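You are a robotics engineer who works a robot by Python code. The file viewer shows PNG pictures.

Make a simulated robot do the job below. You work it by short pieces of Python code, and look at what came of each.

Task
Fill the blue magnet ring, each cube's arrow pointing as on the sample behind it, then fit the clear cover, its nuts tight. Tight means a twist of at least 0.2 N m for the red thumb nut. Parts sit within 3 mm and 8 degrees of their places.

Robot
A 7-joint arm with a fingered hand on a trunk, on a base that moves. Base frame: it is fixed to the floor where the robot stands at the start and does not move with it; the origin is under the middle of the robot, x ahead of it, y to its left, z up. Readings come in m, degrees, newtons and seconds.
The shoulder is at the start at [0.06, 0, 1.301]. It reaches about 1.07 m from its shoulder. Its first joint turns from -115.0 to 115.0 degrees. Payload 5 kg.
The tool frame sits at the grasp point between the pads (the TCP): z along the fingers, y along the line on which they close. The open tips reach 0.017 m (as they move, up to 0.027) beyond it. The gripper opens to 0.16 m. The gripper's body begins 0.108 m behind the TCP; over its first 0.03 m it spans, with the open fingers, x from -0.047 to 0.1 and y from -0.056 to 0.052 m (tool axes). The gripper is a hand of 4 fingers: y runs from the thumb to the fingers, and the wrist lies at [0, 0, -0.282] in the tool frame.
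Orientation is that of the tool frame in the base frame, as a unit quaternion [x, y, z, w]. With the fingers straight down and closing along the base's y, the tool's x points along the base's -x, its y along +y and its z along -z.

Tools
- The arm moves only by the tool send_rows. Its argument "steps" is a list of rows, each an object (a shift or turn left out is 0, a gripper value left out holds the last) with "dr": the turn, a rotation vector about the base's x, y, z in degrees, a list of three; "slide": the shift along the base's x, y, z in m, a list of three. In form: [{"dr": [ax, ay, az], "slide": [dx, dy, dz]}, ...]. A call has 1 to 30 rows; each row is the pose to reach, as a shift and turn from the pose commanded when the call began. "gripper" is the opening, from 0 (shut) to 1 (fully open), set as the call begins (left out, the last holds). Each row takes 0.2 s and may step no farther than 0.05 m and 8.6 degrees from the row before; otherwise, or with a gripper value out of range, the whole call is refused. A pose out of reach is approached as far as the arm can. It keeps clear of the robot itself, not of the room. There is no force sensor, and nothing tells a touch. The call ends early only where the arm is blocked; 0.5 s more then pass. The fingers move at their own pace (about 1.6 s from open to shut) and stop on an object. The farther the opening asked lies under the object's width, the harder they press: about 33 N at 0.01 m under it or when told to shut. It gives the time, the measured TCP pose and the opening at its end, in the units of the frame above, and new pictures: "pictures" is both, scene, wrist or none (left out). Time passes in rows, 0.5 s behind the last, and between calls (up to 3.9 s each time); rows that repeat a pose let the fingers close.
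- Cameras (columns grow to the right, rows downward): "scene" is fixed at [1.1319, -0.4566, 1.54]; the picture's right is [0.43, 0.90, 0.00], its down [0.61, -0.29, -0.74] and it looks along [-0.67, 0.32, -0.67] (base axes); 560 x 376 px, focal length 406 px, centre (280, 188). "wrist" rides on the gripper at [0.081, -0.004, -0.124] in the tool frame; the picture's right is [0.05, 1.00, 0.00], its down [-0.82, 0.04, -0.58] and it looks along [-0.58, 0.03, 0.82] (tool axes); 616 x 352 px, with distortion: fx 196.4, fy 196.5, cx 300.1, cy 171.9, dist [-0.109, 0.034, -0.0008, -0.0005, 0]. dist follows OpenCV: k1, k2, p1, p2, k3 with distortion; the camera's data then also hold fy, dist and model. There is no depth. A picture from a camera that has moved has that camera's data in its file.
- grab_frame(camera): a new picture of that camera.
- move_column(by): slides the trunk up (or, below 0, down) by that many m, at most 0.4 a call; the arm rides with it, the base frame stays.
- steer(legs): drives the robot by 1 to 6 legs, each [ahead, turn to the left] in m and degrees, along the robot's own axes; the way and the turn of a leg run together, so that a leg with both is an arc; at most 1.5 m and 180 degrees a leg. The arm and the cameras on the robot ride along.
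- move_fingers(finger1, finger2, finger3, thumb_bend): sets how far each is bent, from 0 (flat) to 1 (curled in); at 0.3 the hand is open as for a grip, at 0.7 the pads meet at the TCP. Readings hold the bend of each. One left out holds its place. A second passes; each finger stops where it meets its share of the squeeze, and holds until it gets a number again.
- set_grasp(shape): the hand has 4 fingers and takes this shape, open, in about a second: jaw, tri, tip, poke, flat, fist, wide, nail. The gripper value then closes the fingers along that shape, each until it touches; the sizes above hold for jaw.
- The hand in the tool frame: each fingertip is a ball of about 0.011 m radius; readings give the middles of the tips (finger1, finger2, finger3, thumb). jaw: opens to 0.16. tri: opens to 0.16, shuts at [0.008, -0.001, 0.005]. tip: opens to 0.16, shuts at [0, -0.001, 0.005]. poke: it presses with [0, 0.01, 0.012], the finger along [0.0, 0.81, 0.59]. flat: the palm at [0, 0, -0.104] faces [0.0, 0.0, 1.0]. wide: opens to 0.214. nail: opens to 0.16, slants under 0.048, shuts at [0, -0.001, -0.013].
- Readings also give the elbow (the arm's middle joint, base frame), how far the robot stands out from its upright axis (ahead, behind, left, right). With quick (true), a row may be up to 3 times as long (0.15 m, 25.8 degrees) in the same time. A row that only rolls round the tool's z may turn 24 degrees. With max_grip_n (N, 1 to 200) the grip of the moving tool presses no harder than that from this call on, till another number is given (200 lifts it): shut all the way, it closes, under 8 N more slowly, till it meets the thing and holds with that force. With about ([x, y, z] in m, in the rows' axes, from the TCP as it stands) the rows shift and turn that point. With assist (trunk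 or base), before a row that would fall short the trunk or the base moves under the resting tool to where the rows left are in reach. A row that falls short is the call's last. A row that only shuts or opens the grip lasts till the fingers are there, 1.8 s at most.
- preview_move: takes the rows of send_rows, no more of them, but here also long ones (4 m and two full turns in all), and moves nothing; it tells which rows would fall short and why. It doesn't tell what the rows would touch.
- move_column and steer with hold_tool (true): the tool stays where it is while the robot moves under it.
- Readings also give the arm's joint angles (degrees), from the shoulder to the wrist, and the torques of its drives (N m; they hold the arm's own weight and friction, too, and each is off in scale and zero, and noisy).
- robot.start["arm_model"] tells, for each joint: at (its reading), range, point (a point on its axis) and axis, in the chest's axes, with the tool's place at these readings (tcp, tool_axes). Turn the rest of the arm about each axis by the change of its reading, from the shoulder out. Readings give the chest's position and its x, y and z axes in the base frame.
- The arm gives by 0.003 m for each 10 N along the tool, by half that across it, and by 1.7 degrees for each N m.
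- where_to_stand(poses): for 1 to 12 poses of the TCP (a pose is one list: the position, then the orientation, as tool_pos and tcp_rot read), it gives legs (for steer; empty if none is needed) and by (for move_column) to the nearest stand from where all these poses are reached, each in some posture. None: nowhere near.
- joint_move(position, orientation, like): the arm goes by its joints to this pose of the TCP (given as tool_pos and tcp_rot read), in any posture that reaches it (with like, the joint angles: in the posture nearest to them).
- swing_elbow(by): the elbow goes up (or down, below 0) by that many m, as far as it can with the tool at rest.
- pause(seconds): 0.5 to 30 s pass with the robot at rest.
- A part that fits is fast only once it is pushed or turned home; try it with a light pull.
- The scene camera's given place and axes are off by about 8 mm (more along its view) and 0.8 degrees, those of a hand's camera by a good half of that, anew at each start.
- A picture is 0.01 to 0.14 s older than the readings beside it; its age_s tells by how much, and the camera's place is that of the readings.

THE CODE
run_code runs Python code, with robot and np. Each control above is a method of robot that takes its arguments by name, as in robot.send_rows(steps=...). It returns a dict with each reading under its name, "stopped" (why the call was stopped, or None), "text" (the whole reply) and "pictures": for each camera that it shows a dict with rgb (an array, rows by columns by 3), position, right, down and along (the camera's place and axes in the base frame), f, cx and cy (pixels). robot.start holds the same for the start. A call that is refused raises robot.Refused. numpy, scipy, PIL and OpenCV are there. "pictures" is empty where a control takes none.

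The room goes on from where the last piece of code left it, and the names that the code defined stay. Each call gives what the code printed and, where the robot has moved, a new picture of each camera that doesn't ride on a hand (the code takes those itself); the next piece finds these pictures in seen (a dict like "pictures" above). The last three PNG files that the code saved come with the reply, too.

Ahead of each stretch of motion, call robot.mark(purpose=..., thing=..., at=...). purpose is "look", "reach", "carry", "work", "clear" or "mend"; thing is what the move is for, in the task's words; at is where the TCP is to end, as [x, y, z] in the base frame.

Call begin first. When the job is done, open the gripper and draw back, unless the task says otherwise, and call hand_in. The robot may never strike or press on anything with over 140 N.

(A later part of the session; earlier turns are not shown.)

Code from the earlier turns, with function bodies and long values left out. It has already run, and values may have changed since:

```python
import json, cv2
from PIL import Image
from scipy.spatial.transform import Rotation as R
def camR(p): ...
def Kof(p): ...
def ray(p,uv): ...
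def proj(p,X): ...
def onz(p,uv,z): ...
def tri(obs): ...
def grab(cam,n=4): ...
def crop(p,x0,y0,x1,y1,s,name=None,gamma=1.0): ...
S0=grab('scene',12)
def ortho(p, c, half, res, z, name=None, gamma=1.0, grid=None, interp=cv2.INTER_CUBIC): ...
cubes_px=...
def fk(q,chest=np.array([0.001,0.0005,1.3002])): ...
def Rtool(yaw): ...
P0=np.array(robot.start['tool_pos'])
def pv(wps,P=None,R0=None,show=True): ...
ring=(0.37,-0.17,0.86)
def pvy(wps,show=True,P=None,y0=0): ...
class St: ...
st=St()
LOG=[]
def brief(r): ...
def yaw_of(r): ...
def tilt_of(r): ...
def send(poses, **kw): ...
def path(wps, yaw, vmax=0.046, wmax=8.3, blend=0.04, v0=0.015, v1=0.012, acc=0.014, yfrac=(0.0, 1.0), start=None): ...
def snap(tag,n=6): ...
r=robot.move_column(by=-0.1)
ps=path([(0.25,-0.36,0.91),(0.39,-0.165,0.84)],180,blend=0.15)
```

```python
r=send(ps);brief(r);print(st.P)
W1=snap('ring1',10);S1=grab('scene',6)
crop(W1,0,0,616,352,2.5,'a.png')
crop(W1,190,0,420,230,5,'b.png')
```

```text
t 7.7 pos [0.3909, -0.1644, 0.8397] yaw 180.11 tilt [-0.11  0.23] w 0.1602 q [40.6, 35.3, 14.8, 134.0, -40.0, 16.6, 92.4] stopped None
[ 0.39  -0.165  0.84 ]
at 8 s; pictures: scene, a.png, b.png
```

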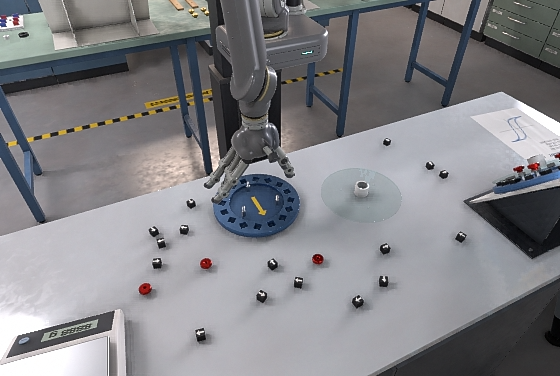

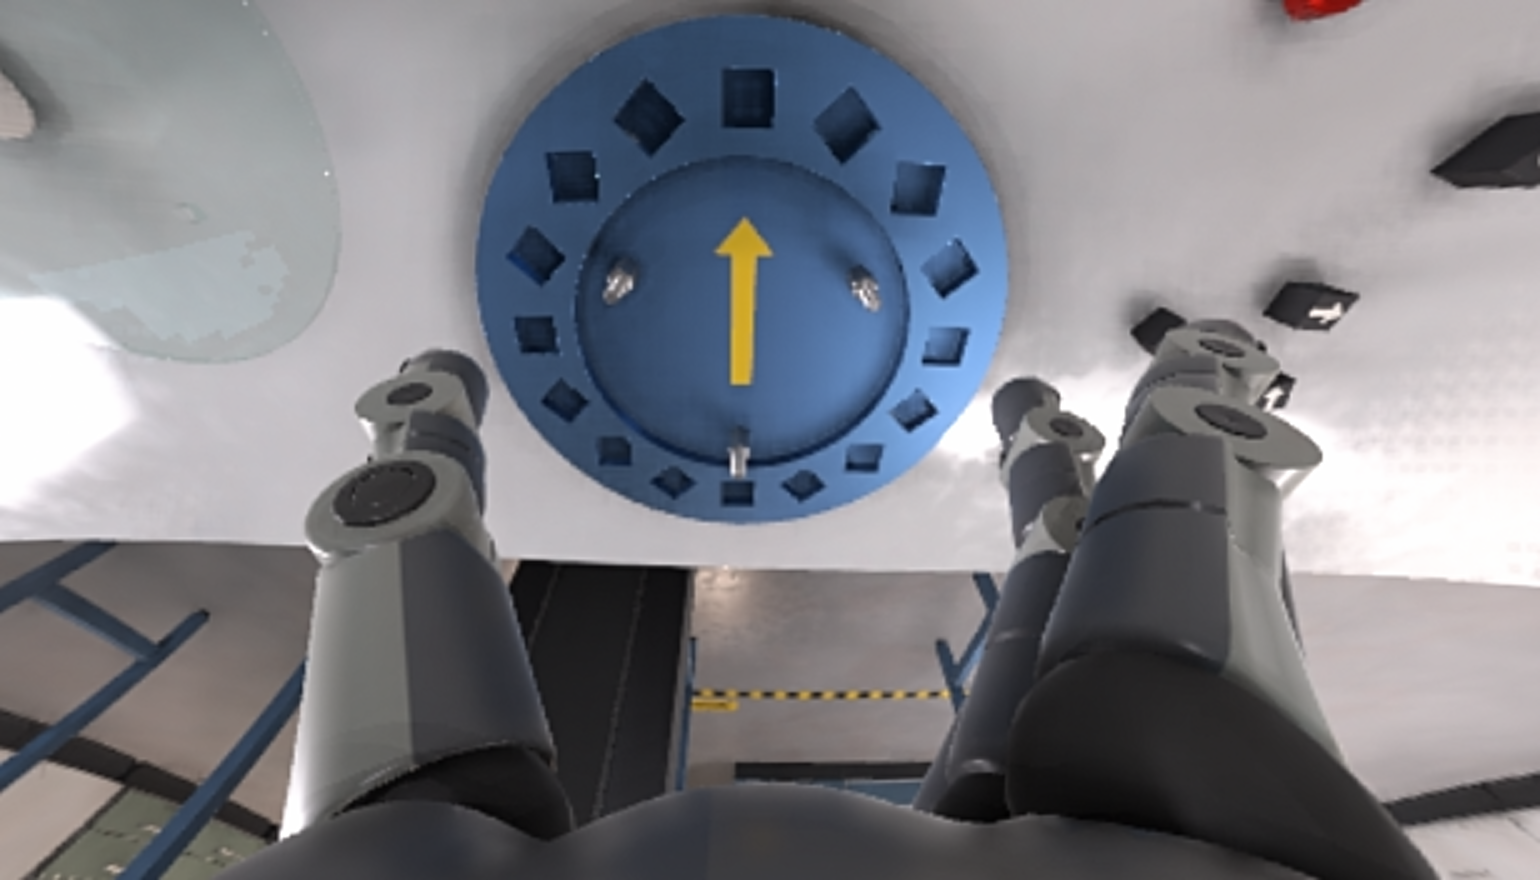

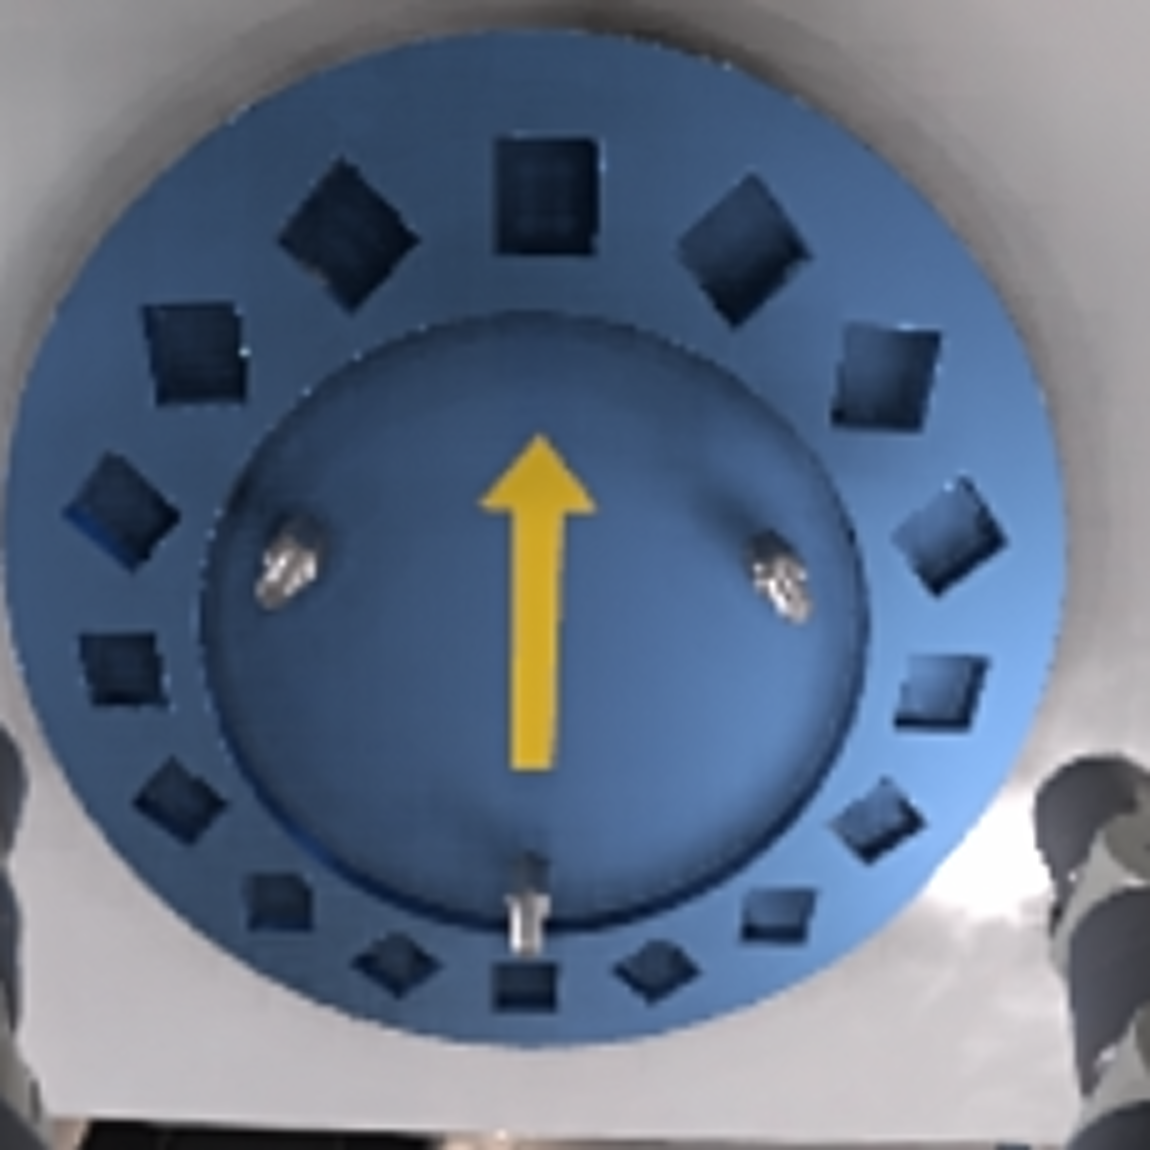

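```python
ps=path([(0.45,0.1,0.92),(0.58,0.52,0.935)],360,blend=0.2)
print(len(ps))
r=send(ps);brief(r)
W2=snap('sample',12)
crop(W2,0,0,616,352,2.5,'a.png')
crop(W2,200,110,400,310,6,'b.png')
```

```text
24
t 12.9 pos [0.5798, 0.5197, 0.9331] yaw 359.89 tilt [ 0.11 -0.23] w 0.1602 q [-26.5, 69.8, 46.1, 52.4, -70.4, 86.0, -51.6] stopped None
at 13 s; pictures: scene, a.png, b.png
```

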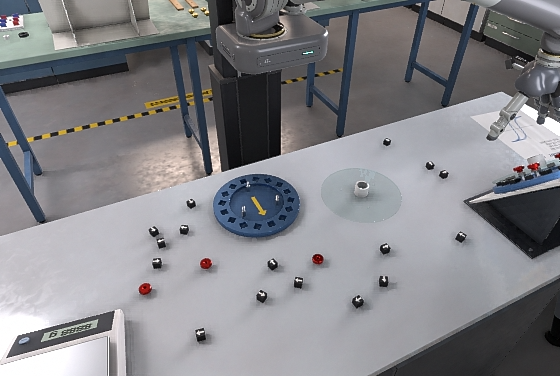

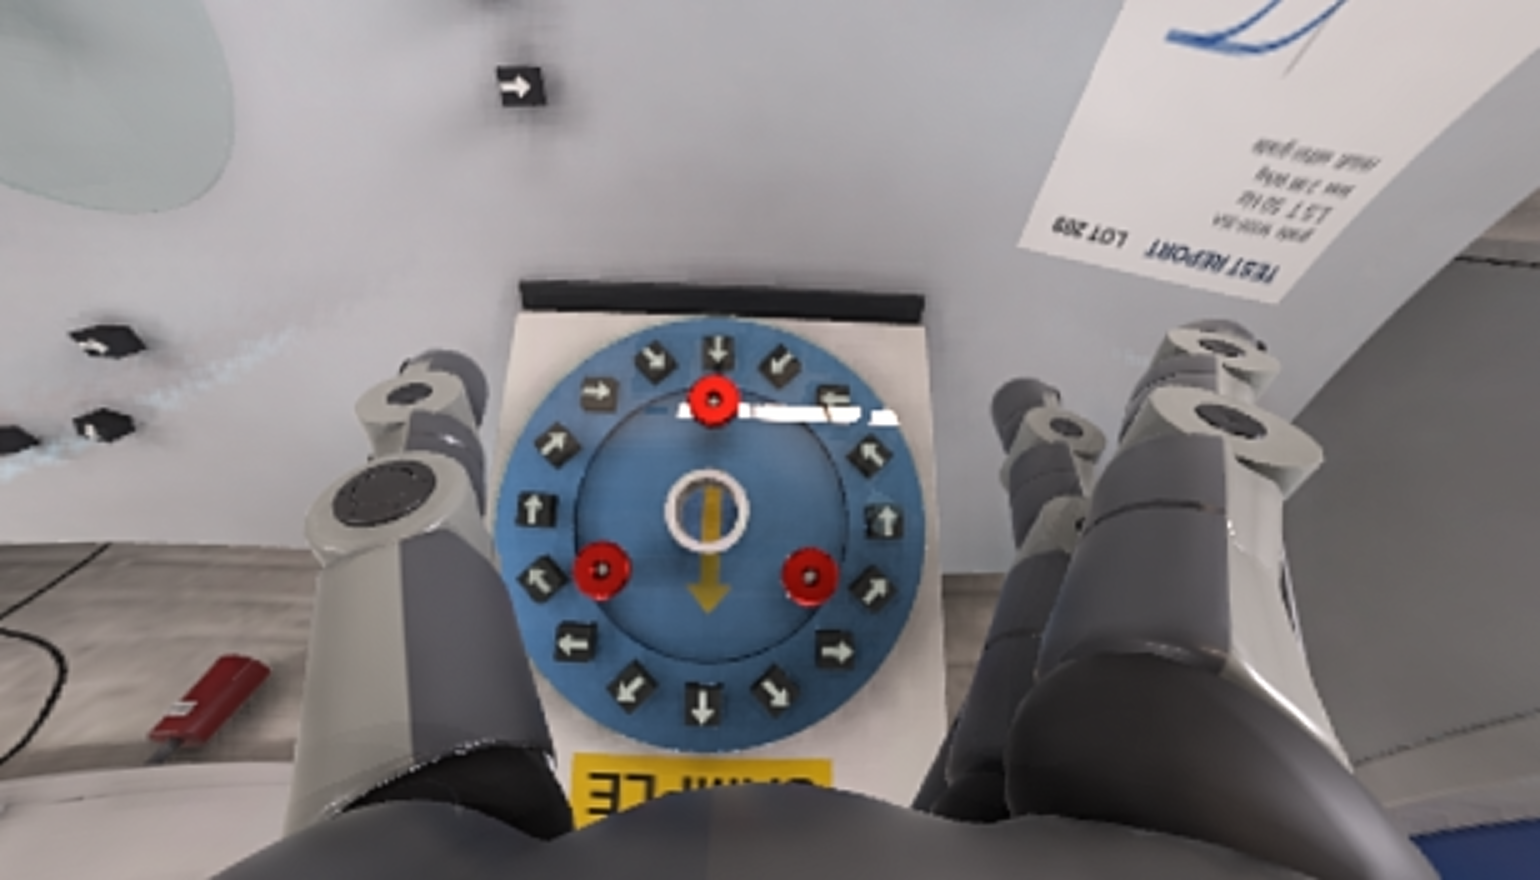

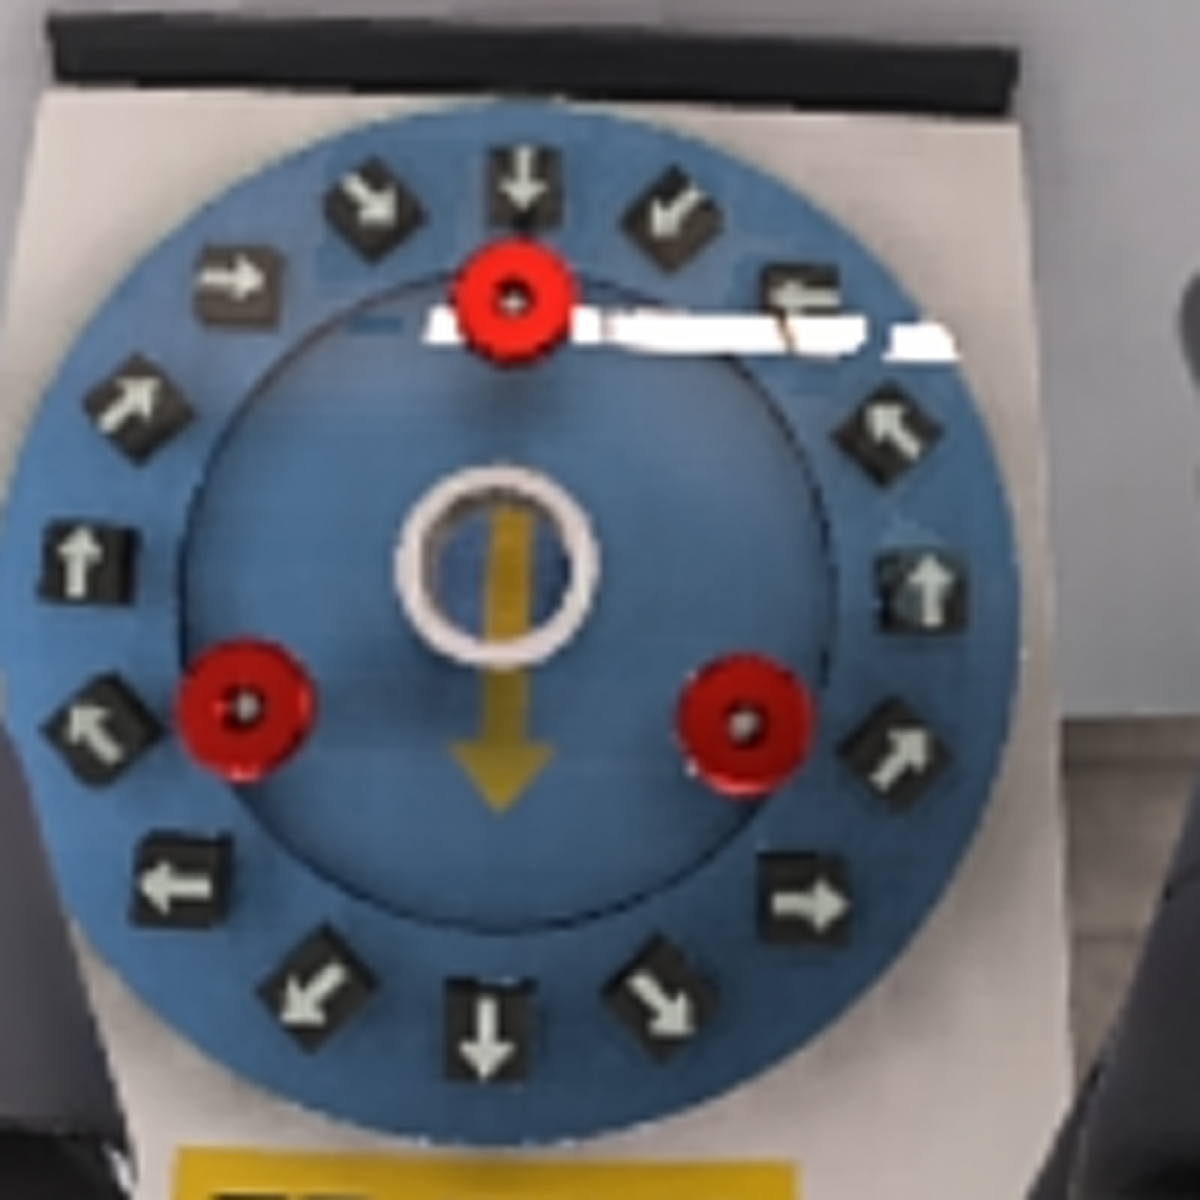

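```python
from scipy.optimize import least_squares
from scipy.ndimage import map_coordinates, gaussian_filter
def rz(a): 
    a=np.radians(a);return np.array([[np.cos(a),-np.sin(a)],[np.sin(a),np.cos(a)]])
def camfix(p,d):
    # d: rotvec (deg, camera axes) + shift (m, camera axes)
    q=dict(p);M=camR(p);U,_,Vt=np.linalg.svd(M);M=U@Vt
    q['position']=p['position']+M@np.array(d[3:6]);M=M@R.from_rotvec(d[:3],degrees=True).as_matrix()
    q['right'],q['down'],q['along']=M.T;return q
def square_pts(c,ang,a,z,ts=(-.3,-.1,.1,.3)):
    P=[];N=[]
    for j in range(4):
        n=rz(ang+90*j)@[1,0];t=rz(ang+90*j)@[0,1]
        for s in ts: P.append(np.r_[c+n*a/2+t*a*s,z]);N.append(np.r_[n,0])
    return P,N
def ring_model(g,skip=()):
    cx,cy,z,yaw,rp,a,Ro,Ri=g;c=np.array([cx,cy]);P=[];N=[];T=[]
    for k in range(16):
        if k in skip: continue
        p,n=square_pts(c+rz(yaw+22.5*k)@[rp,0],yaw+45*k,a,z);P+=p;N+=n;T+=[k]*len(p)
    for t in np.arange(0,360,6.):
        n=rz(t)@[1,0];P.append(np.r_[c+n*Ro,z]);N.append(np.r_[n,0]);T.append(16)
        P.append(np.r_[c+n*Ri,z]);N.append(np.r_[n,0]);T.append(17)
    return np.array(P),np.array(N),np.array(T)
def edge_normals(p,P,N):
    uv=proj(p,P);Tn=np.cross(N,[0,0,1.]) 
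    t=proj(p,P+Tn*1e-4)-uv;t/=np.linalg.norm(t,axis=1,keepdims=True)
    n=np.c_[t[:,1],-t[:,0]];s=np.sign(np.sum(n*(proj(p,P+N*1e-4)-uv),1));return uv,n*s[:,None]
def find_edges(img,uv,n,rng=3,sign=1):
    s=np.arange(-rng-.5,rng+.51,0.1)
    X=uv[:,None,:]+n[:,None,:]*s[None,:,None]
    v=map_coordinates(img,[X[...,1],X[...,0]],order=3,mode='nearest')
    g=(v[:,10:]-v[:,:-10]);sc=s[5:-5]
    g=g*sign if np.ndim(sign)==0 and sign!=0 else (np.abs(g) if np.ndim(sign)==0 else g*np.array(sign)[:,None])
    i=np.argmax(g,1);ok=(i>0)&(i<len(sc)-1)
    ok&=(uv[:,0]>3)&(uv[:,0]<img.shape[1]-4)&(uv[:,1]>3)&(uv[:,1]<img.shape[0]-4)
    return uv+n*sc[i][:,None],g[np.arange(len(i)),i]*ok
def draw(p,pts,box,s,name=None,col=(255,255,0),im=None,gamma=0.8):
    x0,y0,x1,y1=box
    if im is None: im=crop(p,x0,y0,x1,y1,s,gamma=gamma).copy()
    for u,v in pts: cv2.circle(im,(int(round((u-x0+.5)*s-.5)),int(round((v-y0+.5)*s-.5))),1,col,-1)
    if name: Image.fromarray(im).save(name)
    return im
# initial from picked pocket centres
pk={0:(547,196),2:(195,353),4:(122,668),6:(280,902),8:(525,987),10:(778,915),12:(941,692),14:(886,378)}
X=onz(W1,[(190+u/5-.4,v/5-.4) for u,v in pk.values()],0.755);print(X,X.mean(0),np.linalg.norm(X-X.mean(0),axis=1))
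g=np.array([*X.mean(0)[:2],0.755,0.9,0.095,0.018,0.119,0.075]);d=np.zeros(6)
img=np.log(W1['rgb'][...,2]+10)
for it in range(5):
    q=camfix(W1,d);P,N,T=ring_model(g);uv,n=edge_normals(q,P,N)
    sg=np.where(T==17,1,1)
    e,w=find_edges(img,uv,n,3 if it<2 else 1.5,sg)
    e2,w2=find_edges(np.log(W1['rgb'][...,0]+10),uv,n,4 if it<2 else 1.5,1)
    e[T==16]=e2[T==16];w[T==16]=w2[T==16]
    ok=w>0.15
    def f(x):
        gg=g.copy();gg[[0,1,3,4,5,6,7]]=x[:7];dd=d.copy();dd[:2]=x[7:]
        return np.sum((proj(camfix(W1,dd),ring_model(gg)[0])-e)*n,1)[ok]
    o=least_squares(f,np.r_[g[[0,1,3,4,5,6,7]],d[:2]],loss='soft_l1',f_scale=0.3,x_scale=[1e-3,1e-3,.5,1e-3,1e-3,1e-3,1e-3,.5,.5])
    g[[0,1,3,4,5,6,7]]=o.x[:7];d[:2]=o.x[7:]
    print(g,d,ok.sum(),np.std(o.fun))
im=draw(W1,proj(camfix(W1,d),ring_model(g)[0]),(190,0,420,230),5,'a.png')
```

```text
[[ 0.4716 -0.1599  0.755 ]
 [ 0.4423 -0.0923  0.755 ]
 [ 0.3739 -0.0655  0.755 ]
 [ 0.3068 -0.0959  0.755 ]
 [ 0.2799 -0.1632  0.755 ]
 [ 0.3099 -0.2309  0.755 ]
 [ 0.3781 -0.2575  0.755 ]
 [ 0.4449 -0.2285  0.755 ]] [ 0.3759 -0.1617  0.755 ] [0.0957 0.0961 0.0962 0.0954 0.096  0.0956 0.0958 0.096 ]
[ 0.374  -0.1634  0.755   1.3313  0.0961  0.0185  0.121   0.0767] [-0.3857  0.405   0.      0.      0.      0.    ] 340 0.4028438515450317
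[ 0.3739 -0.1635  0.755   1.3385  0.0962  0.0185  0.121   0.0768] [-0.4142  0.4314  0.      0.      0.      0.    ] 342 0.414501019562473
[ 0.3738 -0.1635  0.755   1.3374  0.0962  0.0185  0.121   0.0768] [-0.4226  0.4409  0.      0.      0.      0.    ] 339 0.3477035471722385
[ 0.3738 -0.1635  0.755   1.3349  0.0962  0.0185  0.121   0.0768] [-0.4253  0.4369  0.      0.      0.      0.    ] 339 0.34957113248065835
[ 0.3739 -0.1635  0.755   1.335   0.0962  0.0185  0.121   0.0768] [-0.4191  0.4325  0.      0.      0.      0.    ] 339 0.35032522550206097
at 13 s; pictures: a.png
```

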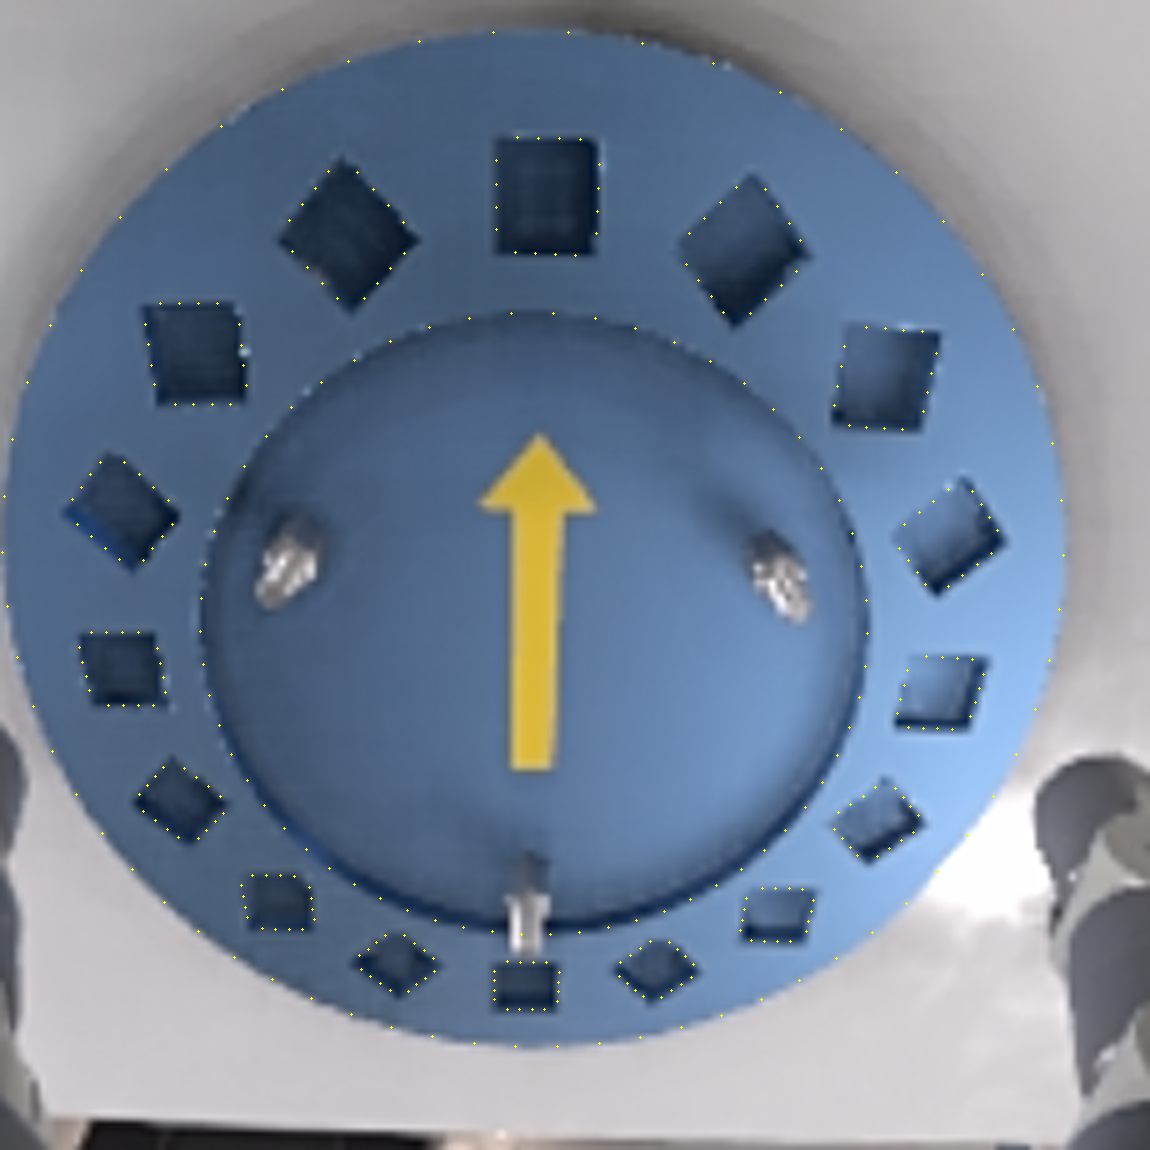

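```python
ARW=np.array([[-.42,-.11],[.05,-.11],[.05,-.29],[.44,0],[.05,.29],[.05,.11],[-.42,.11]])
def cube_geom(pose,a):
    # pose: centre xyz, yaw, (tilt x, tilt y deg)
    M=R.from_euler('z',pose[3],degrees=True).as_matrix()
    if len(pose)>4: M=R.from_rotvec([pose[4],pose[5],0],degrees=True).as_matrix()@M
    c=np.array(pose[:3])
    V=np.array([[1,1,1],[-1,1,1],[-1,-1,1],[1,-1,1],[1,1,-1],[-1,1,-1],[-1,-1,-1],[1,-1,-1]])*a/2
    return V@M.T+c,np.c_[ARW*a,np.full(len(ARW),a/2)]@M.T+c
def polymask(uv,box,ss=8):
    x0,y0,x1,y1=box;m=np.zeros(((y1-y0)*ss,(x1-x0)*ss),np.uint8)
    pts=np.round((((uv-[x0,y0])+.5)*ss-.5)*16).astype(np.int32)
    cv2.fillPoly(m,[pts],255,cv2.LINE_AA,4)
    return cv2.resize(m.astype(np.float32)/255,(x1-x0,y1-y0),interpolation=cv2.INTER_AREA)
def cube_layers(p,pose,a,box,sig,ss=8):
    V,A=cube_geom(pose,a);uv=proj(p,V)
    h=cv2.convexHull(uv.astype(np.float32))[:,0]
    return [cv2.GaussianBlur(polymask(x,box,ss),(0,0),sig) for x in (h,uv[:4],proj(p,A))]
def gray(p): return p['rgb'].mean(2)
def cube_res(p,G,pose,a,box,sig,ss=8,mask=None,ret=False):
    x0,y0,x1,y1=box;I=G[y0:y1,x0:x1];m,t,ar=cube_layers(p,pose,a,box,sig,ss)
    yy,xx=np.mgrid[-1:1:I.shape[0]*1j,-1:1:I.shape[1]*1j];b=1-m
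    B=np.stack([b,b*xx,b*yy,b*(xx*xx+yy*yy),m,t,ar],-1).reshape(-1,7)
    w=np.ones(I.size) if mask is None else mask.ravel()*1.
    c=np.linalg.lstsq(B*w[:,None],I.ravel()*w,rcond=None)[0]
    if ret: return (B@c).reshape(I.shape),c
    return (B@c-I.ravel())*w
def cube_box(p,pose,a,m=3):
    uv=proj(p,cube_geom(pose,a*1.15)[0]);lo=np.floor(uv.min(0))-m;hi=np.ceil(uv.max(0))+m+1
    H,W=p['rgb'].shape[:2]
    return (int(max(lo[0],0)),int(max(lo[1],0)),int(min(hi[0],W)),int(min(hi[1],H)))
def fit_cube(p,pose,a,sig=0.6,yaws=None,ss=8,m=2,mask=None):
    G=gray(p);box=cube_box(p,pose,a,m);out=[]
    mk=None if mask is None else mask[box[1]:box[3],box[0]:box[2]]
    for y in (yaws if yaws is not None else [pose[3]]):
        f=lambda x:cube_res(p,G,[pose[0]+x[0]*1e-3,pose[1]+x[1]*1e-3,pose[2],y+x[2]*5],a,box,sig,ss,mk)
        def jac(x):
            return np.stack([(f(x+e*.3)-f(x-e*.3))/.6 for e in np.eye(3)],1)
        o=least_squares(f,np.zeros(3),jac,max_nfev=12)
        out.append((np.sqrt(np.mean(o.fun**2)),np.array([pose[0]+o.x[0]*1e-3,pose[1]+o.x[1]*1e-3,pose[2],(y+o.x[2]*5)%360])))
    out.sort(key=lambda t:t[0]);return out,box
Sall=dict(S0)
C0=onz(S0,cubes_px,0.748);CS=[]
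tiles=[]
for i,c in enumerate(C0):
    o,box=fit_cube(S0,[*c,0],0.017,0.5,yaws=range(0,360,30))
    b=o[0];alt=[x for x in o if abs((x[1][3]-b[1][3]+180)%360-180)>45][0]
    print(i,np.round(b[0],1),b[1],'alt',np.round(alt[0],1),np.round(alt[1][3]))
    CS.append(b[1])
    t=ortho(S0,b[1][:2]+np.array([0,0]),0.025,0.00025,0.7565)
    cv2.putText(t,'%d %.0f'%(i,b[1][3]),(3,15),0,0.5,(255,0,0),1);tiles.append(t)
CS=np.array(CS)
Image.fromarray(np.vstack([np.hstack(tiles[i*4:i*4+4]) for i in range(4)])).save('a.png')
```

```text
0 13.0 [ 0.2925 -0.3321  0.748  16.8189] alt 18.7 198.0
1 23.9 [ 0.3519 -0.449   0.748  17.5707] alt 27.1 198.0
2 16.2 [  0.3789  -0.3759   0.748  238.0575] alt 20.9 56.0
3 28.6 [  0.3978  -0.4408   0.748  267.7859] alt 31.2 88.0
4 16.3 [ 0.4572 -0.4647  0.748  73.282 ] alt 21.2 252.0
5 19.1 [  0.6799  -0.4251   0.748  261.8999] alt 25.1 82.0
6 17.3 [  0.5804  -0.2142   0.748  191.7082] alt 22.1 10.0
7 16.2 [  0.6532  -0.1822   0.748  233.7093] alt 21.4 52.0
8 16.1 [ 0.6507 -0.273   0.748  34.0666] alt 22.7 212.0
9 14.6 [ 0.6579  0.0595  0.748  86.9668] alt 18.6 268.0
10 12.8 [  0.736   -0.0023   0.748  328.539 ] alt 17.2 152.0
11 15.7 [  0.7552  -0.0862   0.748  275.7705] alt 21.6 94.0
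12 13.3 [  0.7102   0.2589   0.748  196.676 ] alt 18.3 16.0
13 11.6 [ 0.2876  0.3401  0.748  21.0873] alt 11.7 200.0
14 10.6 [  0.4474   0.3845   0.748  170.8779] alt 12.4 345.0
15 10.9 [ 0.4983  0.3936  0.748  88.8241] alt 12.6 273.0
at 13 s; pictures: a.png
```

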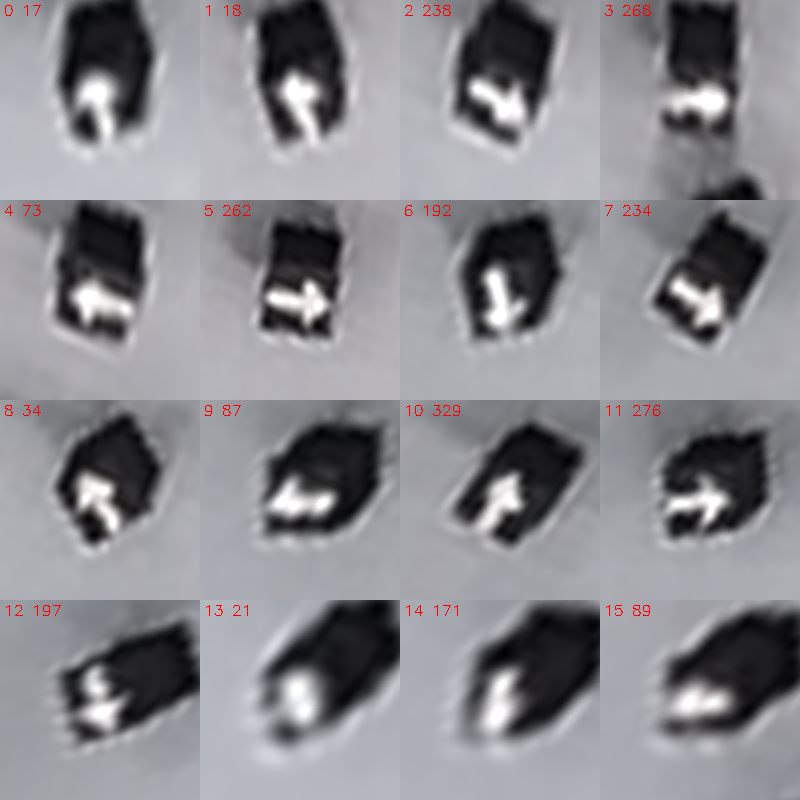

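```python
for a in (0.015,0.016,0.017,0.018):
    o,box=fit_cube(W2,CS[15]+[0,0,0,0],a,0.7,m=4) ; o,box=fit_cube(W2,o[0][1],a,0.7,m=4);print(a,o[0])
c=o[0][1]
robot.mark(purpose='reach',thing='magnet cube',at=[float(c[0]),float(c[1]),0.76])
ps=path([(c[0]+0.005,c[1]+0.01,0.85),(c[0],c[1],0.795)],360,blend=0.06)
r=send(ps,gripper=0.21,max_grip_n=8);brief(r);print(r['fingertips'],r['bend'])
W3=snap('hover15',10)
crop(W3,0,0,616,352,2.5,'a.png')
crop(W3,230,90,380,240,7,'b.png',gamma=0.7)
```

```text
0.015 (np.float64(18.461922952152452), array([ 0.4949,  0.3924,  0.748 , 94.4676]))
0.016 (np.float64(14.014267217709028), array([ 0.495 ,  0.3924,  0.748 , 91.7352]))
0.017 (np.float64(10.08828821863213), array([ 0.495 ,  0.3925,  0.748 , 92.2316]))
0.018 (np.float64(9.032102663735822), array([ 0.495 ,  0.3925,  0.748 , 91.5942]))
t 14.9 pos [0.4952, 0.3923, 0.7943] yaw 359.77 tilt [ 0.23 -0.12] w 0.0497 q [-10.3, 67.6, 45.3, 92.1, -76.8, 56.6, -22.7] stopped None
[[0.0301, 0.1219, -0.011], [-0.0001, 0.0295, 0.0055], [-0.0304, 0.1206, -0.0115], [-0.0005, -0.0433, 0.0037]] [0.04, 0.61, 0.04, 0.54]
at 15 s; pictures: scene, a.png, b.png
```

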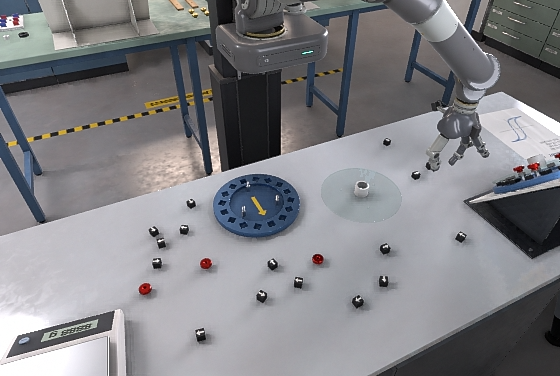

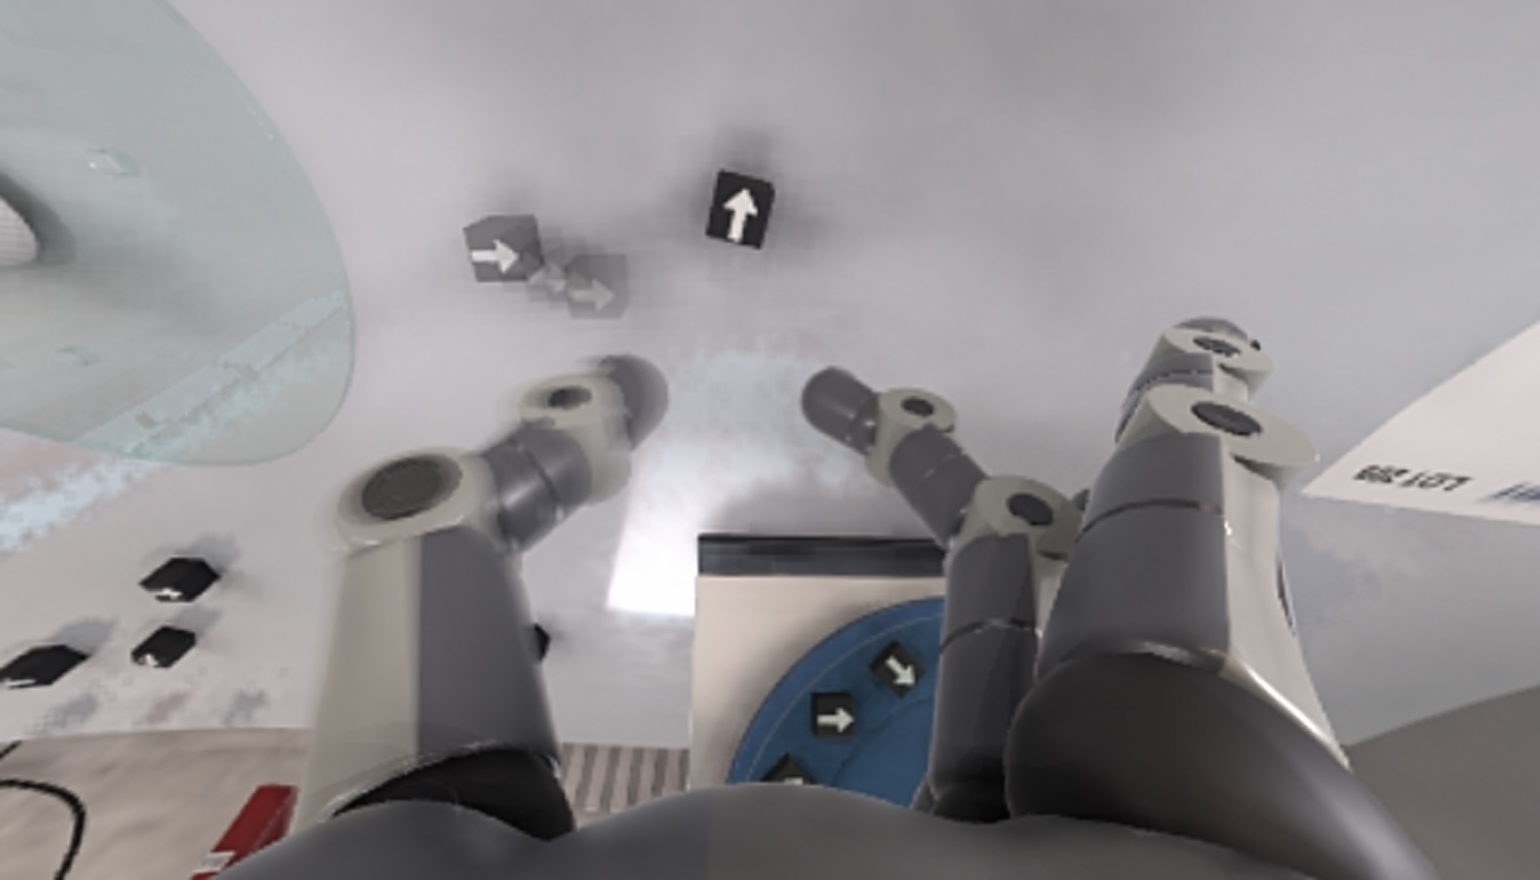

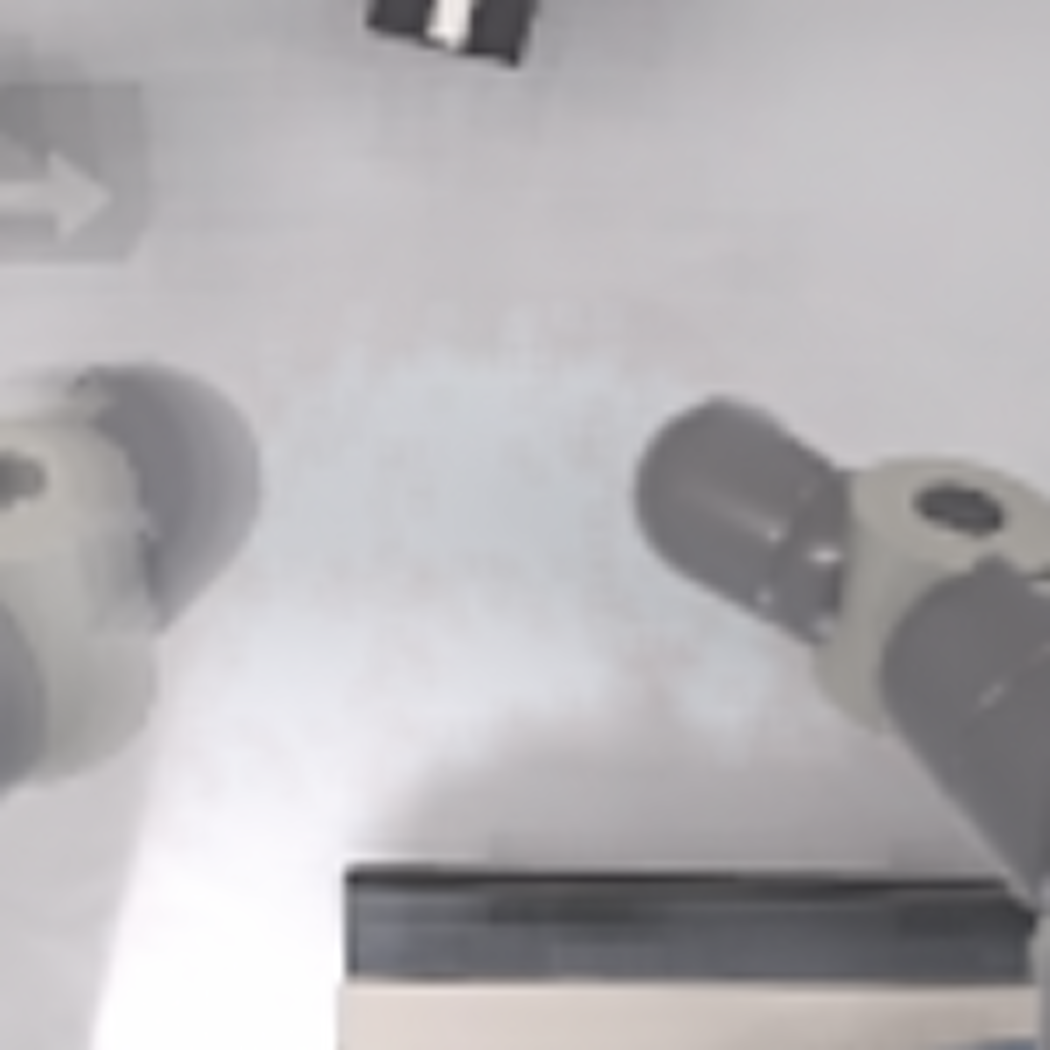

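```python
print(r['text'])
w=robot.grab_frame(camera='wrist');print(w['text'],w['taken'])
W4=snap('hover15b',10);S4=grab('scene',8)
print(W4['position'],W3['position'],W4['along'])
crop(W4,0,0,616,352,2.5,'a.png')
crop(S4,370,90,510,210,8,'b.png',gamma=0.8)
print(onz(W4,[(200,100),(296,84)],0.757))
```

```text
time: 14.9
tool_pos: [0.4952, 0.3923, 0.7943]
tcp_rot: [0.002, 1.0, -0.001, 0.002]
width: 0.0497
shape: tip
bend: [0.04, 0.61, 0.04, 0.54]
fingertips: [[0.0301, 0.1219, -0.011], [-0.0001, 0.0295, 0.0055], [-0.0304, 0.1206, -0.0115], [-0.0005, -0.0433, 0.0037]]
joint angles: [-10.3, 67.6, 45.3, 92.1, -76.8, 56.6, -22.7]
joint torques: [1.76, -32.6, 9.6, -5.5, 0.16, -0.19, 0.06]
elbow: [0.4167, 0.0949, 1.3223]
joints allow a turn about the tool's z of: [290.0, -150.0]
trunk travel left (down, up): [-0.81, 0.18]
robot x, y, heading: [0.0013, -0.0029, 0.1]
stands out: [0.558, 0.302, 0.528, 0.345]
chest position: [0.0004, 0.0007, 1.2006]
chest axes: [[1.0, 0.0, -0.0001], [0.0, 1.0, -0.0003], [0.0001, 0.0003, 1.0]]
taken 
[0.4131 0.387  0.919 ] [0.4131 0.387  0.919 ] [ 0.5792  0.0264 -0.8148]
[[0.4592 0.306  0.757 ]
 [0.4444 0.3852 0.757 ]]
at 15 s; pictures: a.png, b.png
```

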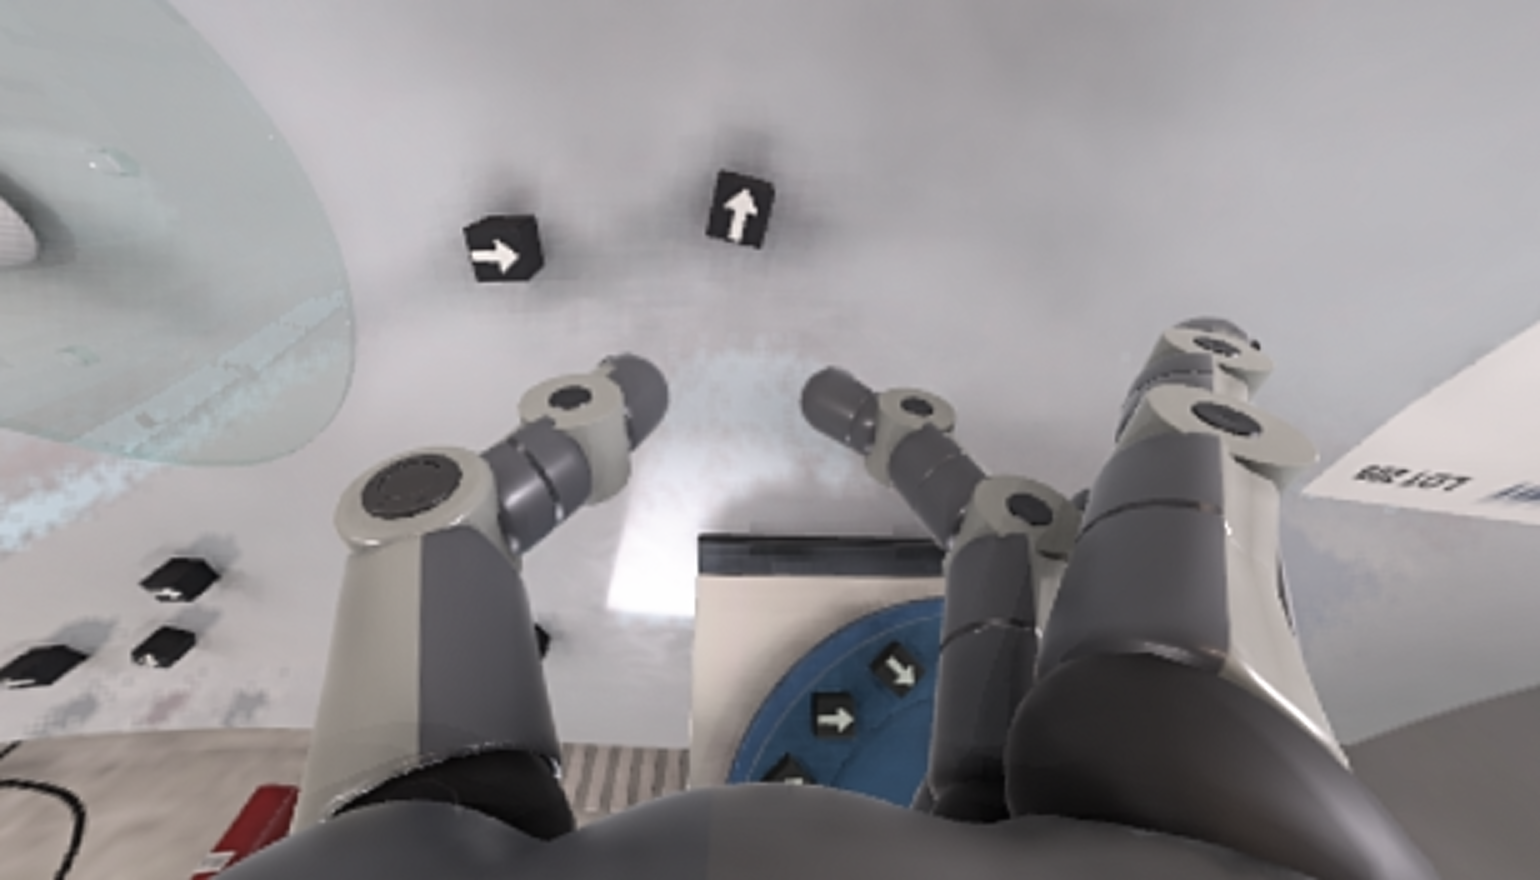

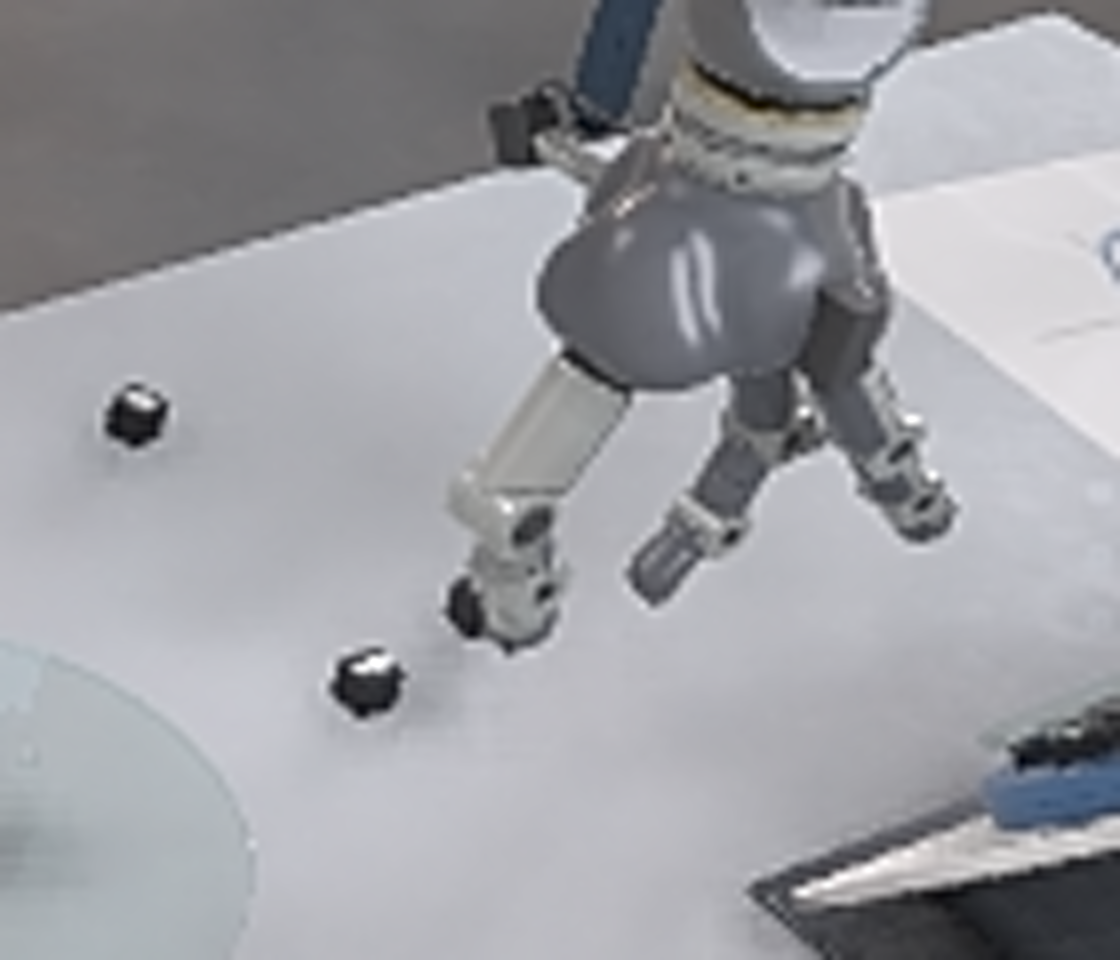

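```python
for p_,y_ in ps: print(p_,y_)
print(onz(S4,[(416,175)],0.748))
ft=np.array(r['fingertips']);M=R.from_quat(r['tcp_rot']).as_matrix();fw=ft@M.T+r['tool_pos'];print(fw)
print(proj(S4,fw));print(proj(W4,fw))
for z in (0.74,0.748,0.756):
  for a in (0.016,0.017,0.018,0.019):
    c=onz(W4,[(296,84)],z)[0]
    o,box=fit_cube(W4,[*c,170],a,0.7,m=4) ; o,box=fit_cube(W4,o[0][1],a,0.7,m=4);print(z,a,o[0])
print(tri([(W2,(42,137)),(W4,(72,232)),(S0,(385,248.5))]))
print(tri([(W2,(41,170)),(W4,(65,259)),(S0,(383.5,281))]))
print(tri([(W4,(201,99.5)),(S4,(415.6,175))]))
```

```text
[0.5741 0.5114 0.9287] 360.0
[0.5629 0.4949 0.9168] 360.0
[0.5464 0.4706 0.8992] 360.0
[0.5267 0.4417 0.8782] 360.0
[0.5087 0.415  0.8536] 360.0
[0.4985 0.3992 0.8268] 360.0
[0.496  0.3945 0.8056] 360.0
[0.495  0.3925 0.795 ] 360.0
[[0.4666 0.3159 0.748 ]]
[[0.4655 0.5143 0.8049]
 [0.4954 0.4218 0.7887]
 [0.526  0.5128 0.8057]
 [0.4955 0.349  0.7907]]
[[471.1804 142.7072]
 [453.6314 160.3144]
 [486.0289 153.4163]
 [434.7906 166.4681]]
[[478.9544 145.1086]
 [339.2723 162.8252]
 [439.0309 207.6244]
 [246.383  160.6125]]
0.74 0.016 (np.float64(24.046034532346948), array([  0.4463,   0.3849,   0.74  , 168.584 ]))
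0.74 0.017 (np.float64(19.153592379298043), array([  0.4465,   0.3848,   0.74  , 168.5419]))
0.74 0.018 (np.float64(13.397260077886433), array([  0.4467,   0.3848,   0.74  , 168.6029]))
0.74 0.019 (np.float64(10.020515617228918), array([  0.4467,   0.3848,   0.74  , 168.6526]))
0.748 0.016 (np.float64(20.35031648205387), array([  0.445 ,   0.385 ,   0.748 , 168.5234]))
0.748 0.017 (np.float64(14.468720656872788), array([  0.4452,   0.3849,   0.748 , 168.6108]))
0.748 0.018 (np.float64(10.163632607005052), array([  0.4452,   0.3849,   0.748 , 168.6456]))
0.748 0.019 (np.float64(11.797289251839835), array([  0.4451,   0.3849,   0.748 , 168.5489]))
0.756 0.016 (np.float64(16.070676038076577), array([  0.4437,   0.385 ,   0.756 , 168.6858]))
0.756 0.017 (np.float64(10.692751404950467), array([  0.4437,   0.385 ,   0.756 , 168.5966]))
0.756 0.018 (np.float64(11.614203315370293), array([  0.4436,   0.385 ,   0.756 , 168.421 ]))
0.756 0.019 (np.float64(16.59807016939353), array([  0.4435,   0.385 ,   0.756 , 168.4863]))
(array([0.6595, 0.0562, 0.7526]), [array([1.6, 0.5]), array([0.4, 0.5]), array([-0.8, -0.5])])
(array([ 0.7365, -0.0049,  0.7524]), [array([0.8, 0.6]), array([ 1. , -0.1]), array([-0.9, -0.5])])
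(array([0.4645, 0.308 , 0.7519]), [array([5.2, 5.1]), array([-1.8, -0.7])])
at 15 s; pictures: none, as the robot has not moved
```

```python
def dark_centroid(p,box,th=70):
    x0,y0,x1,y1=box;G=gray(p)[y0:y1,x0:x1];m=(G<th).astype(np.uint8)
    pts=np.argwhere(m)[:,::-1]
    if len(pts)==0: return None
    return (pts.min(0)+pts.max(0))/2+[x0,y0]
for i in range(4):
    for cam,box in (('wrist',(160,60,240,130)),('scene',(400,168,424,190))):
        g_=robot.grab_frame(camera=cam);p=g_['pictures'][cam];c=dark_centroid(p,box)
        print(cam,p['age_s'],c,onz(p,[c],0.748),p['position'],repr(g_['text'])[:80])
W4=snap('hover15b',10);S4=grab('scene',8)
crop(W4,160,50,340,190,7,'a.png')
crop(S4,370,120,470,200,10,'b.png',gamma=0.8)
```

```text
wrist 0.037 [201.  99.] [[0.4608 0.3026 0.748 ]] [0.4131 0.387  0.919 ] 'taken'
scene 0.106 [415.5 175.5] [[0.4678 0.3131 0.748 ]] [ 1.1319 -0.4566  1.54  ] 'taken'
wrist 0.037 [201.  99.] [[0.4608 0.3026 0.748 ]] [0.4131 0.387  0.919 ] 'taken'
scene 0.106 [415.5 175.5] [[0.4678 0.3131 0.748 ]] [ 1.1319 -0.4566  1.54  ] 'taken'
wrist 0.037 [201.   98.5] [[0.4604 0.3027 0.748 ]] [0.4131 0.387  0.919 ] 'taken'
scene 0.106 [415.5 175.5] [[0.4678 0.3131 0.748 ]] [ 1.1319 -0.4566  1.54  ] 'taken'
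wrist 0.037 [201.   98.5] [[0.4604 0.3027 0.748 ]] [0.4131 0.387  0.919 ] 'taken'
scene 0.106 [415.5 175.5] [[0.4678 0.3131 0.748 ]] [ 1.1319 -0.4566  1.54  ] 'taken'
at 15 s; pictures: a.png, b.png
```

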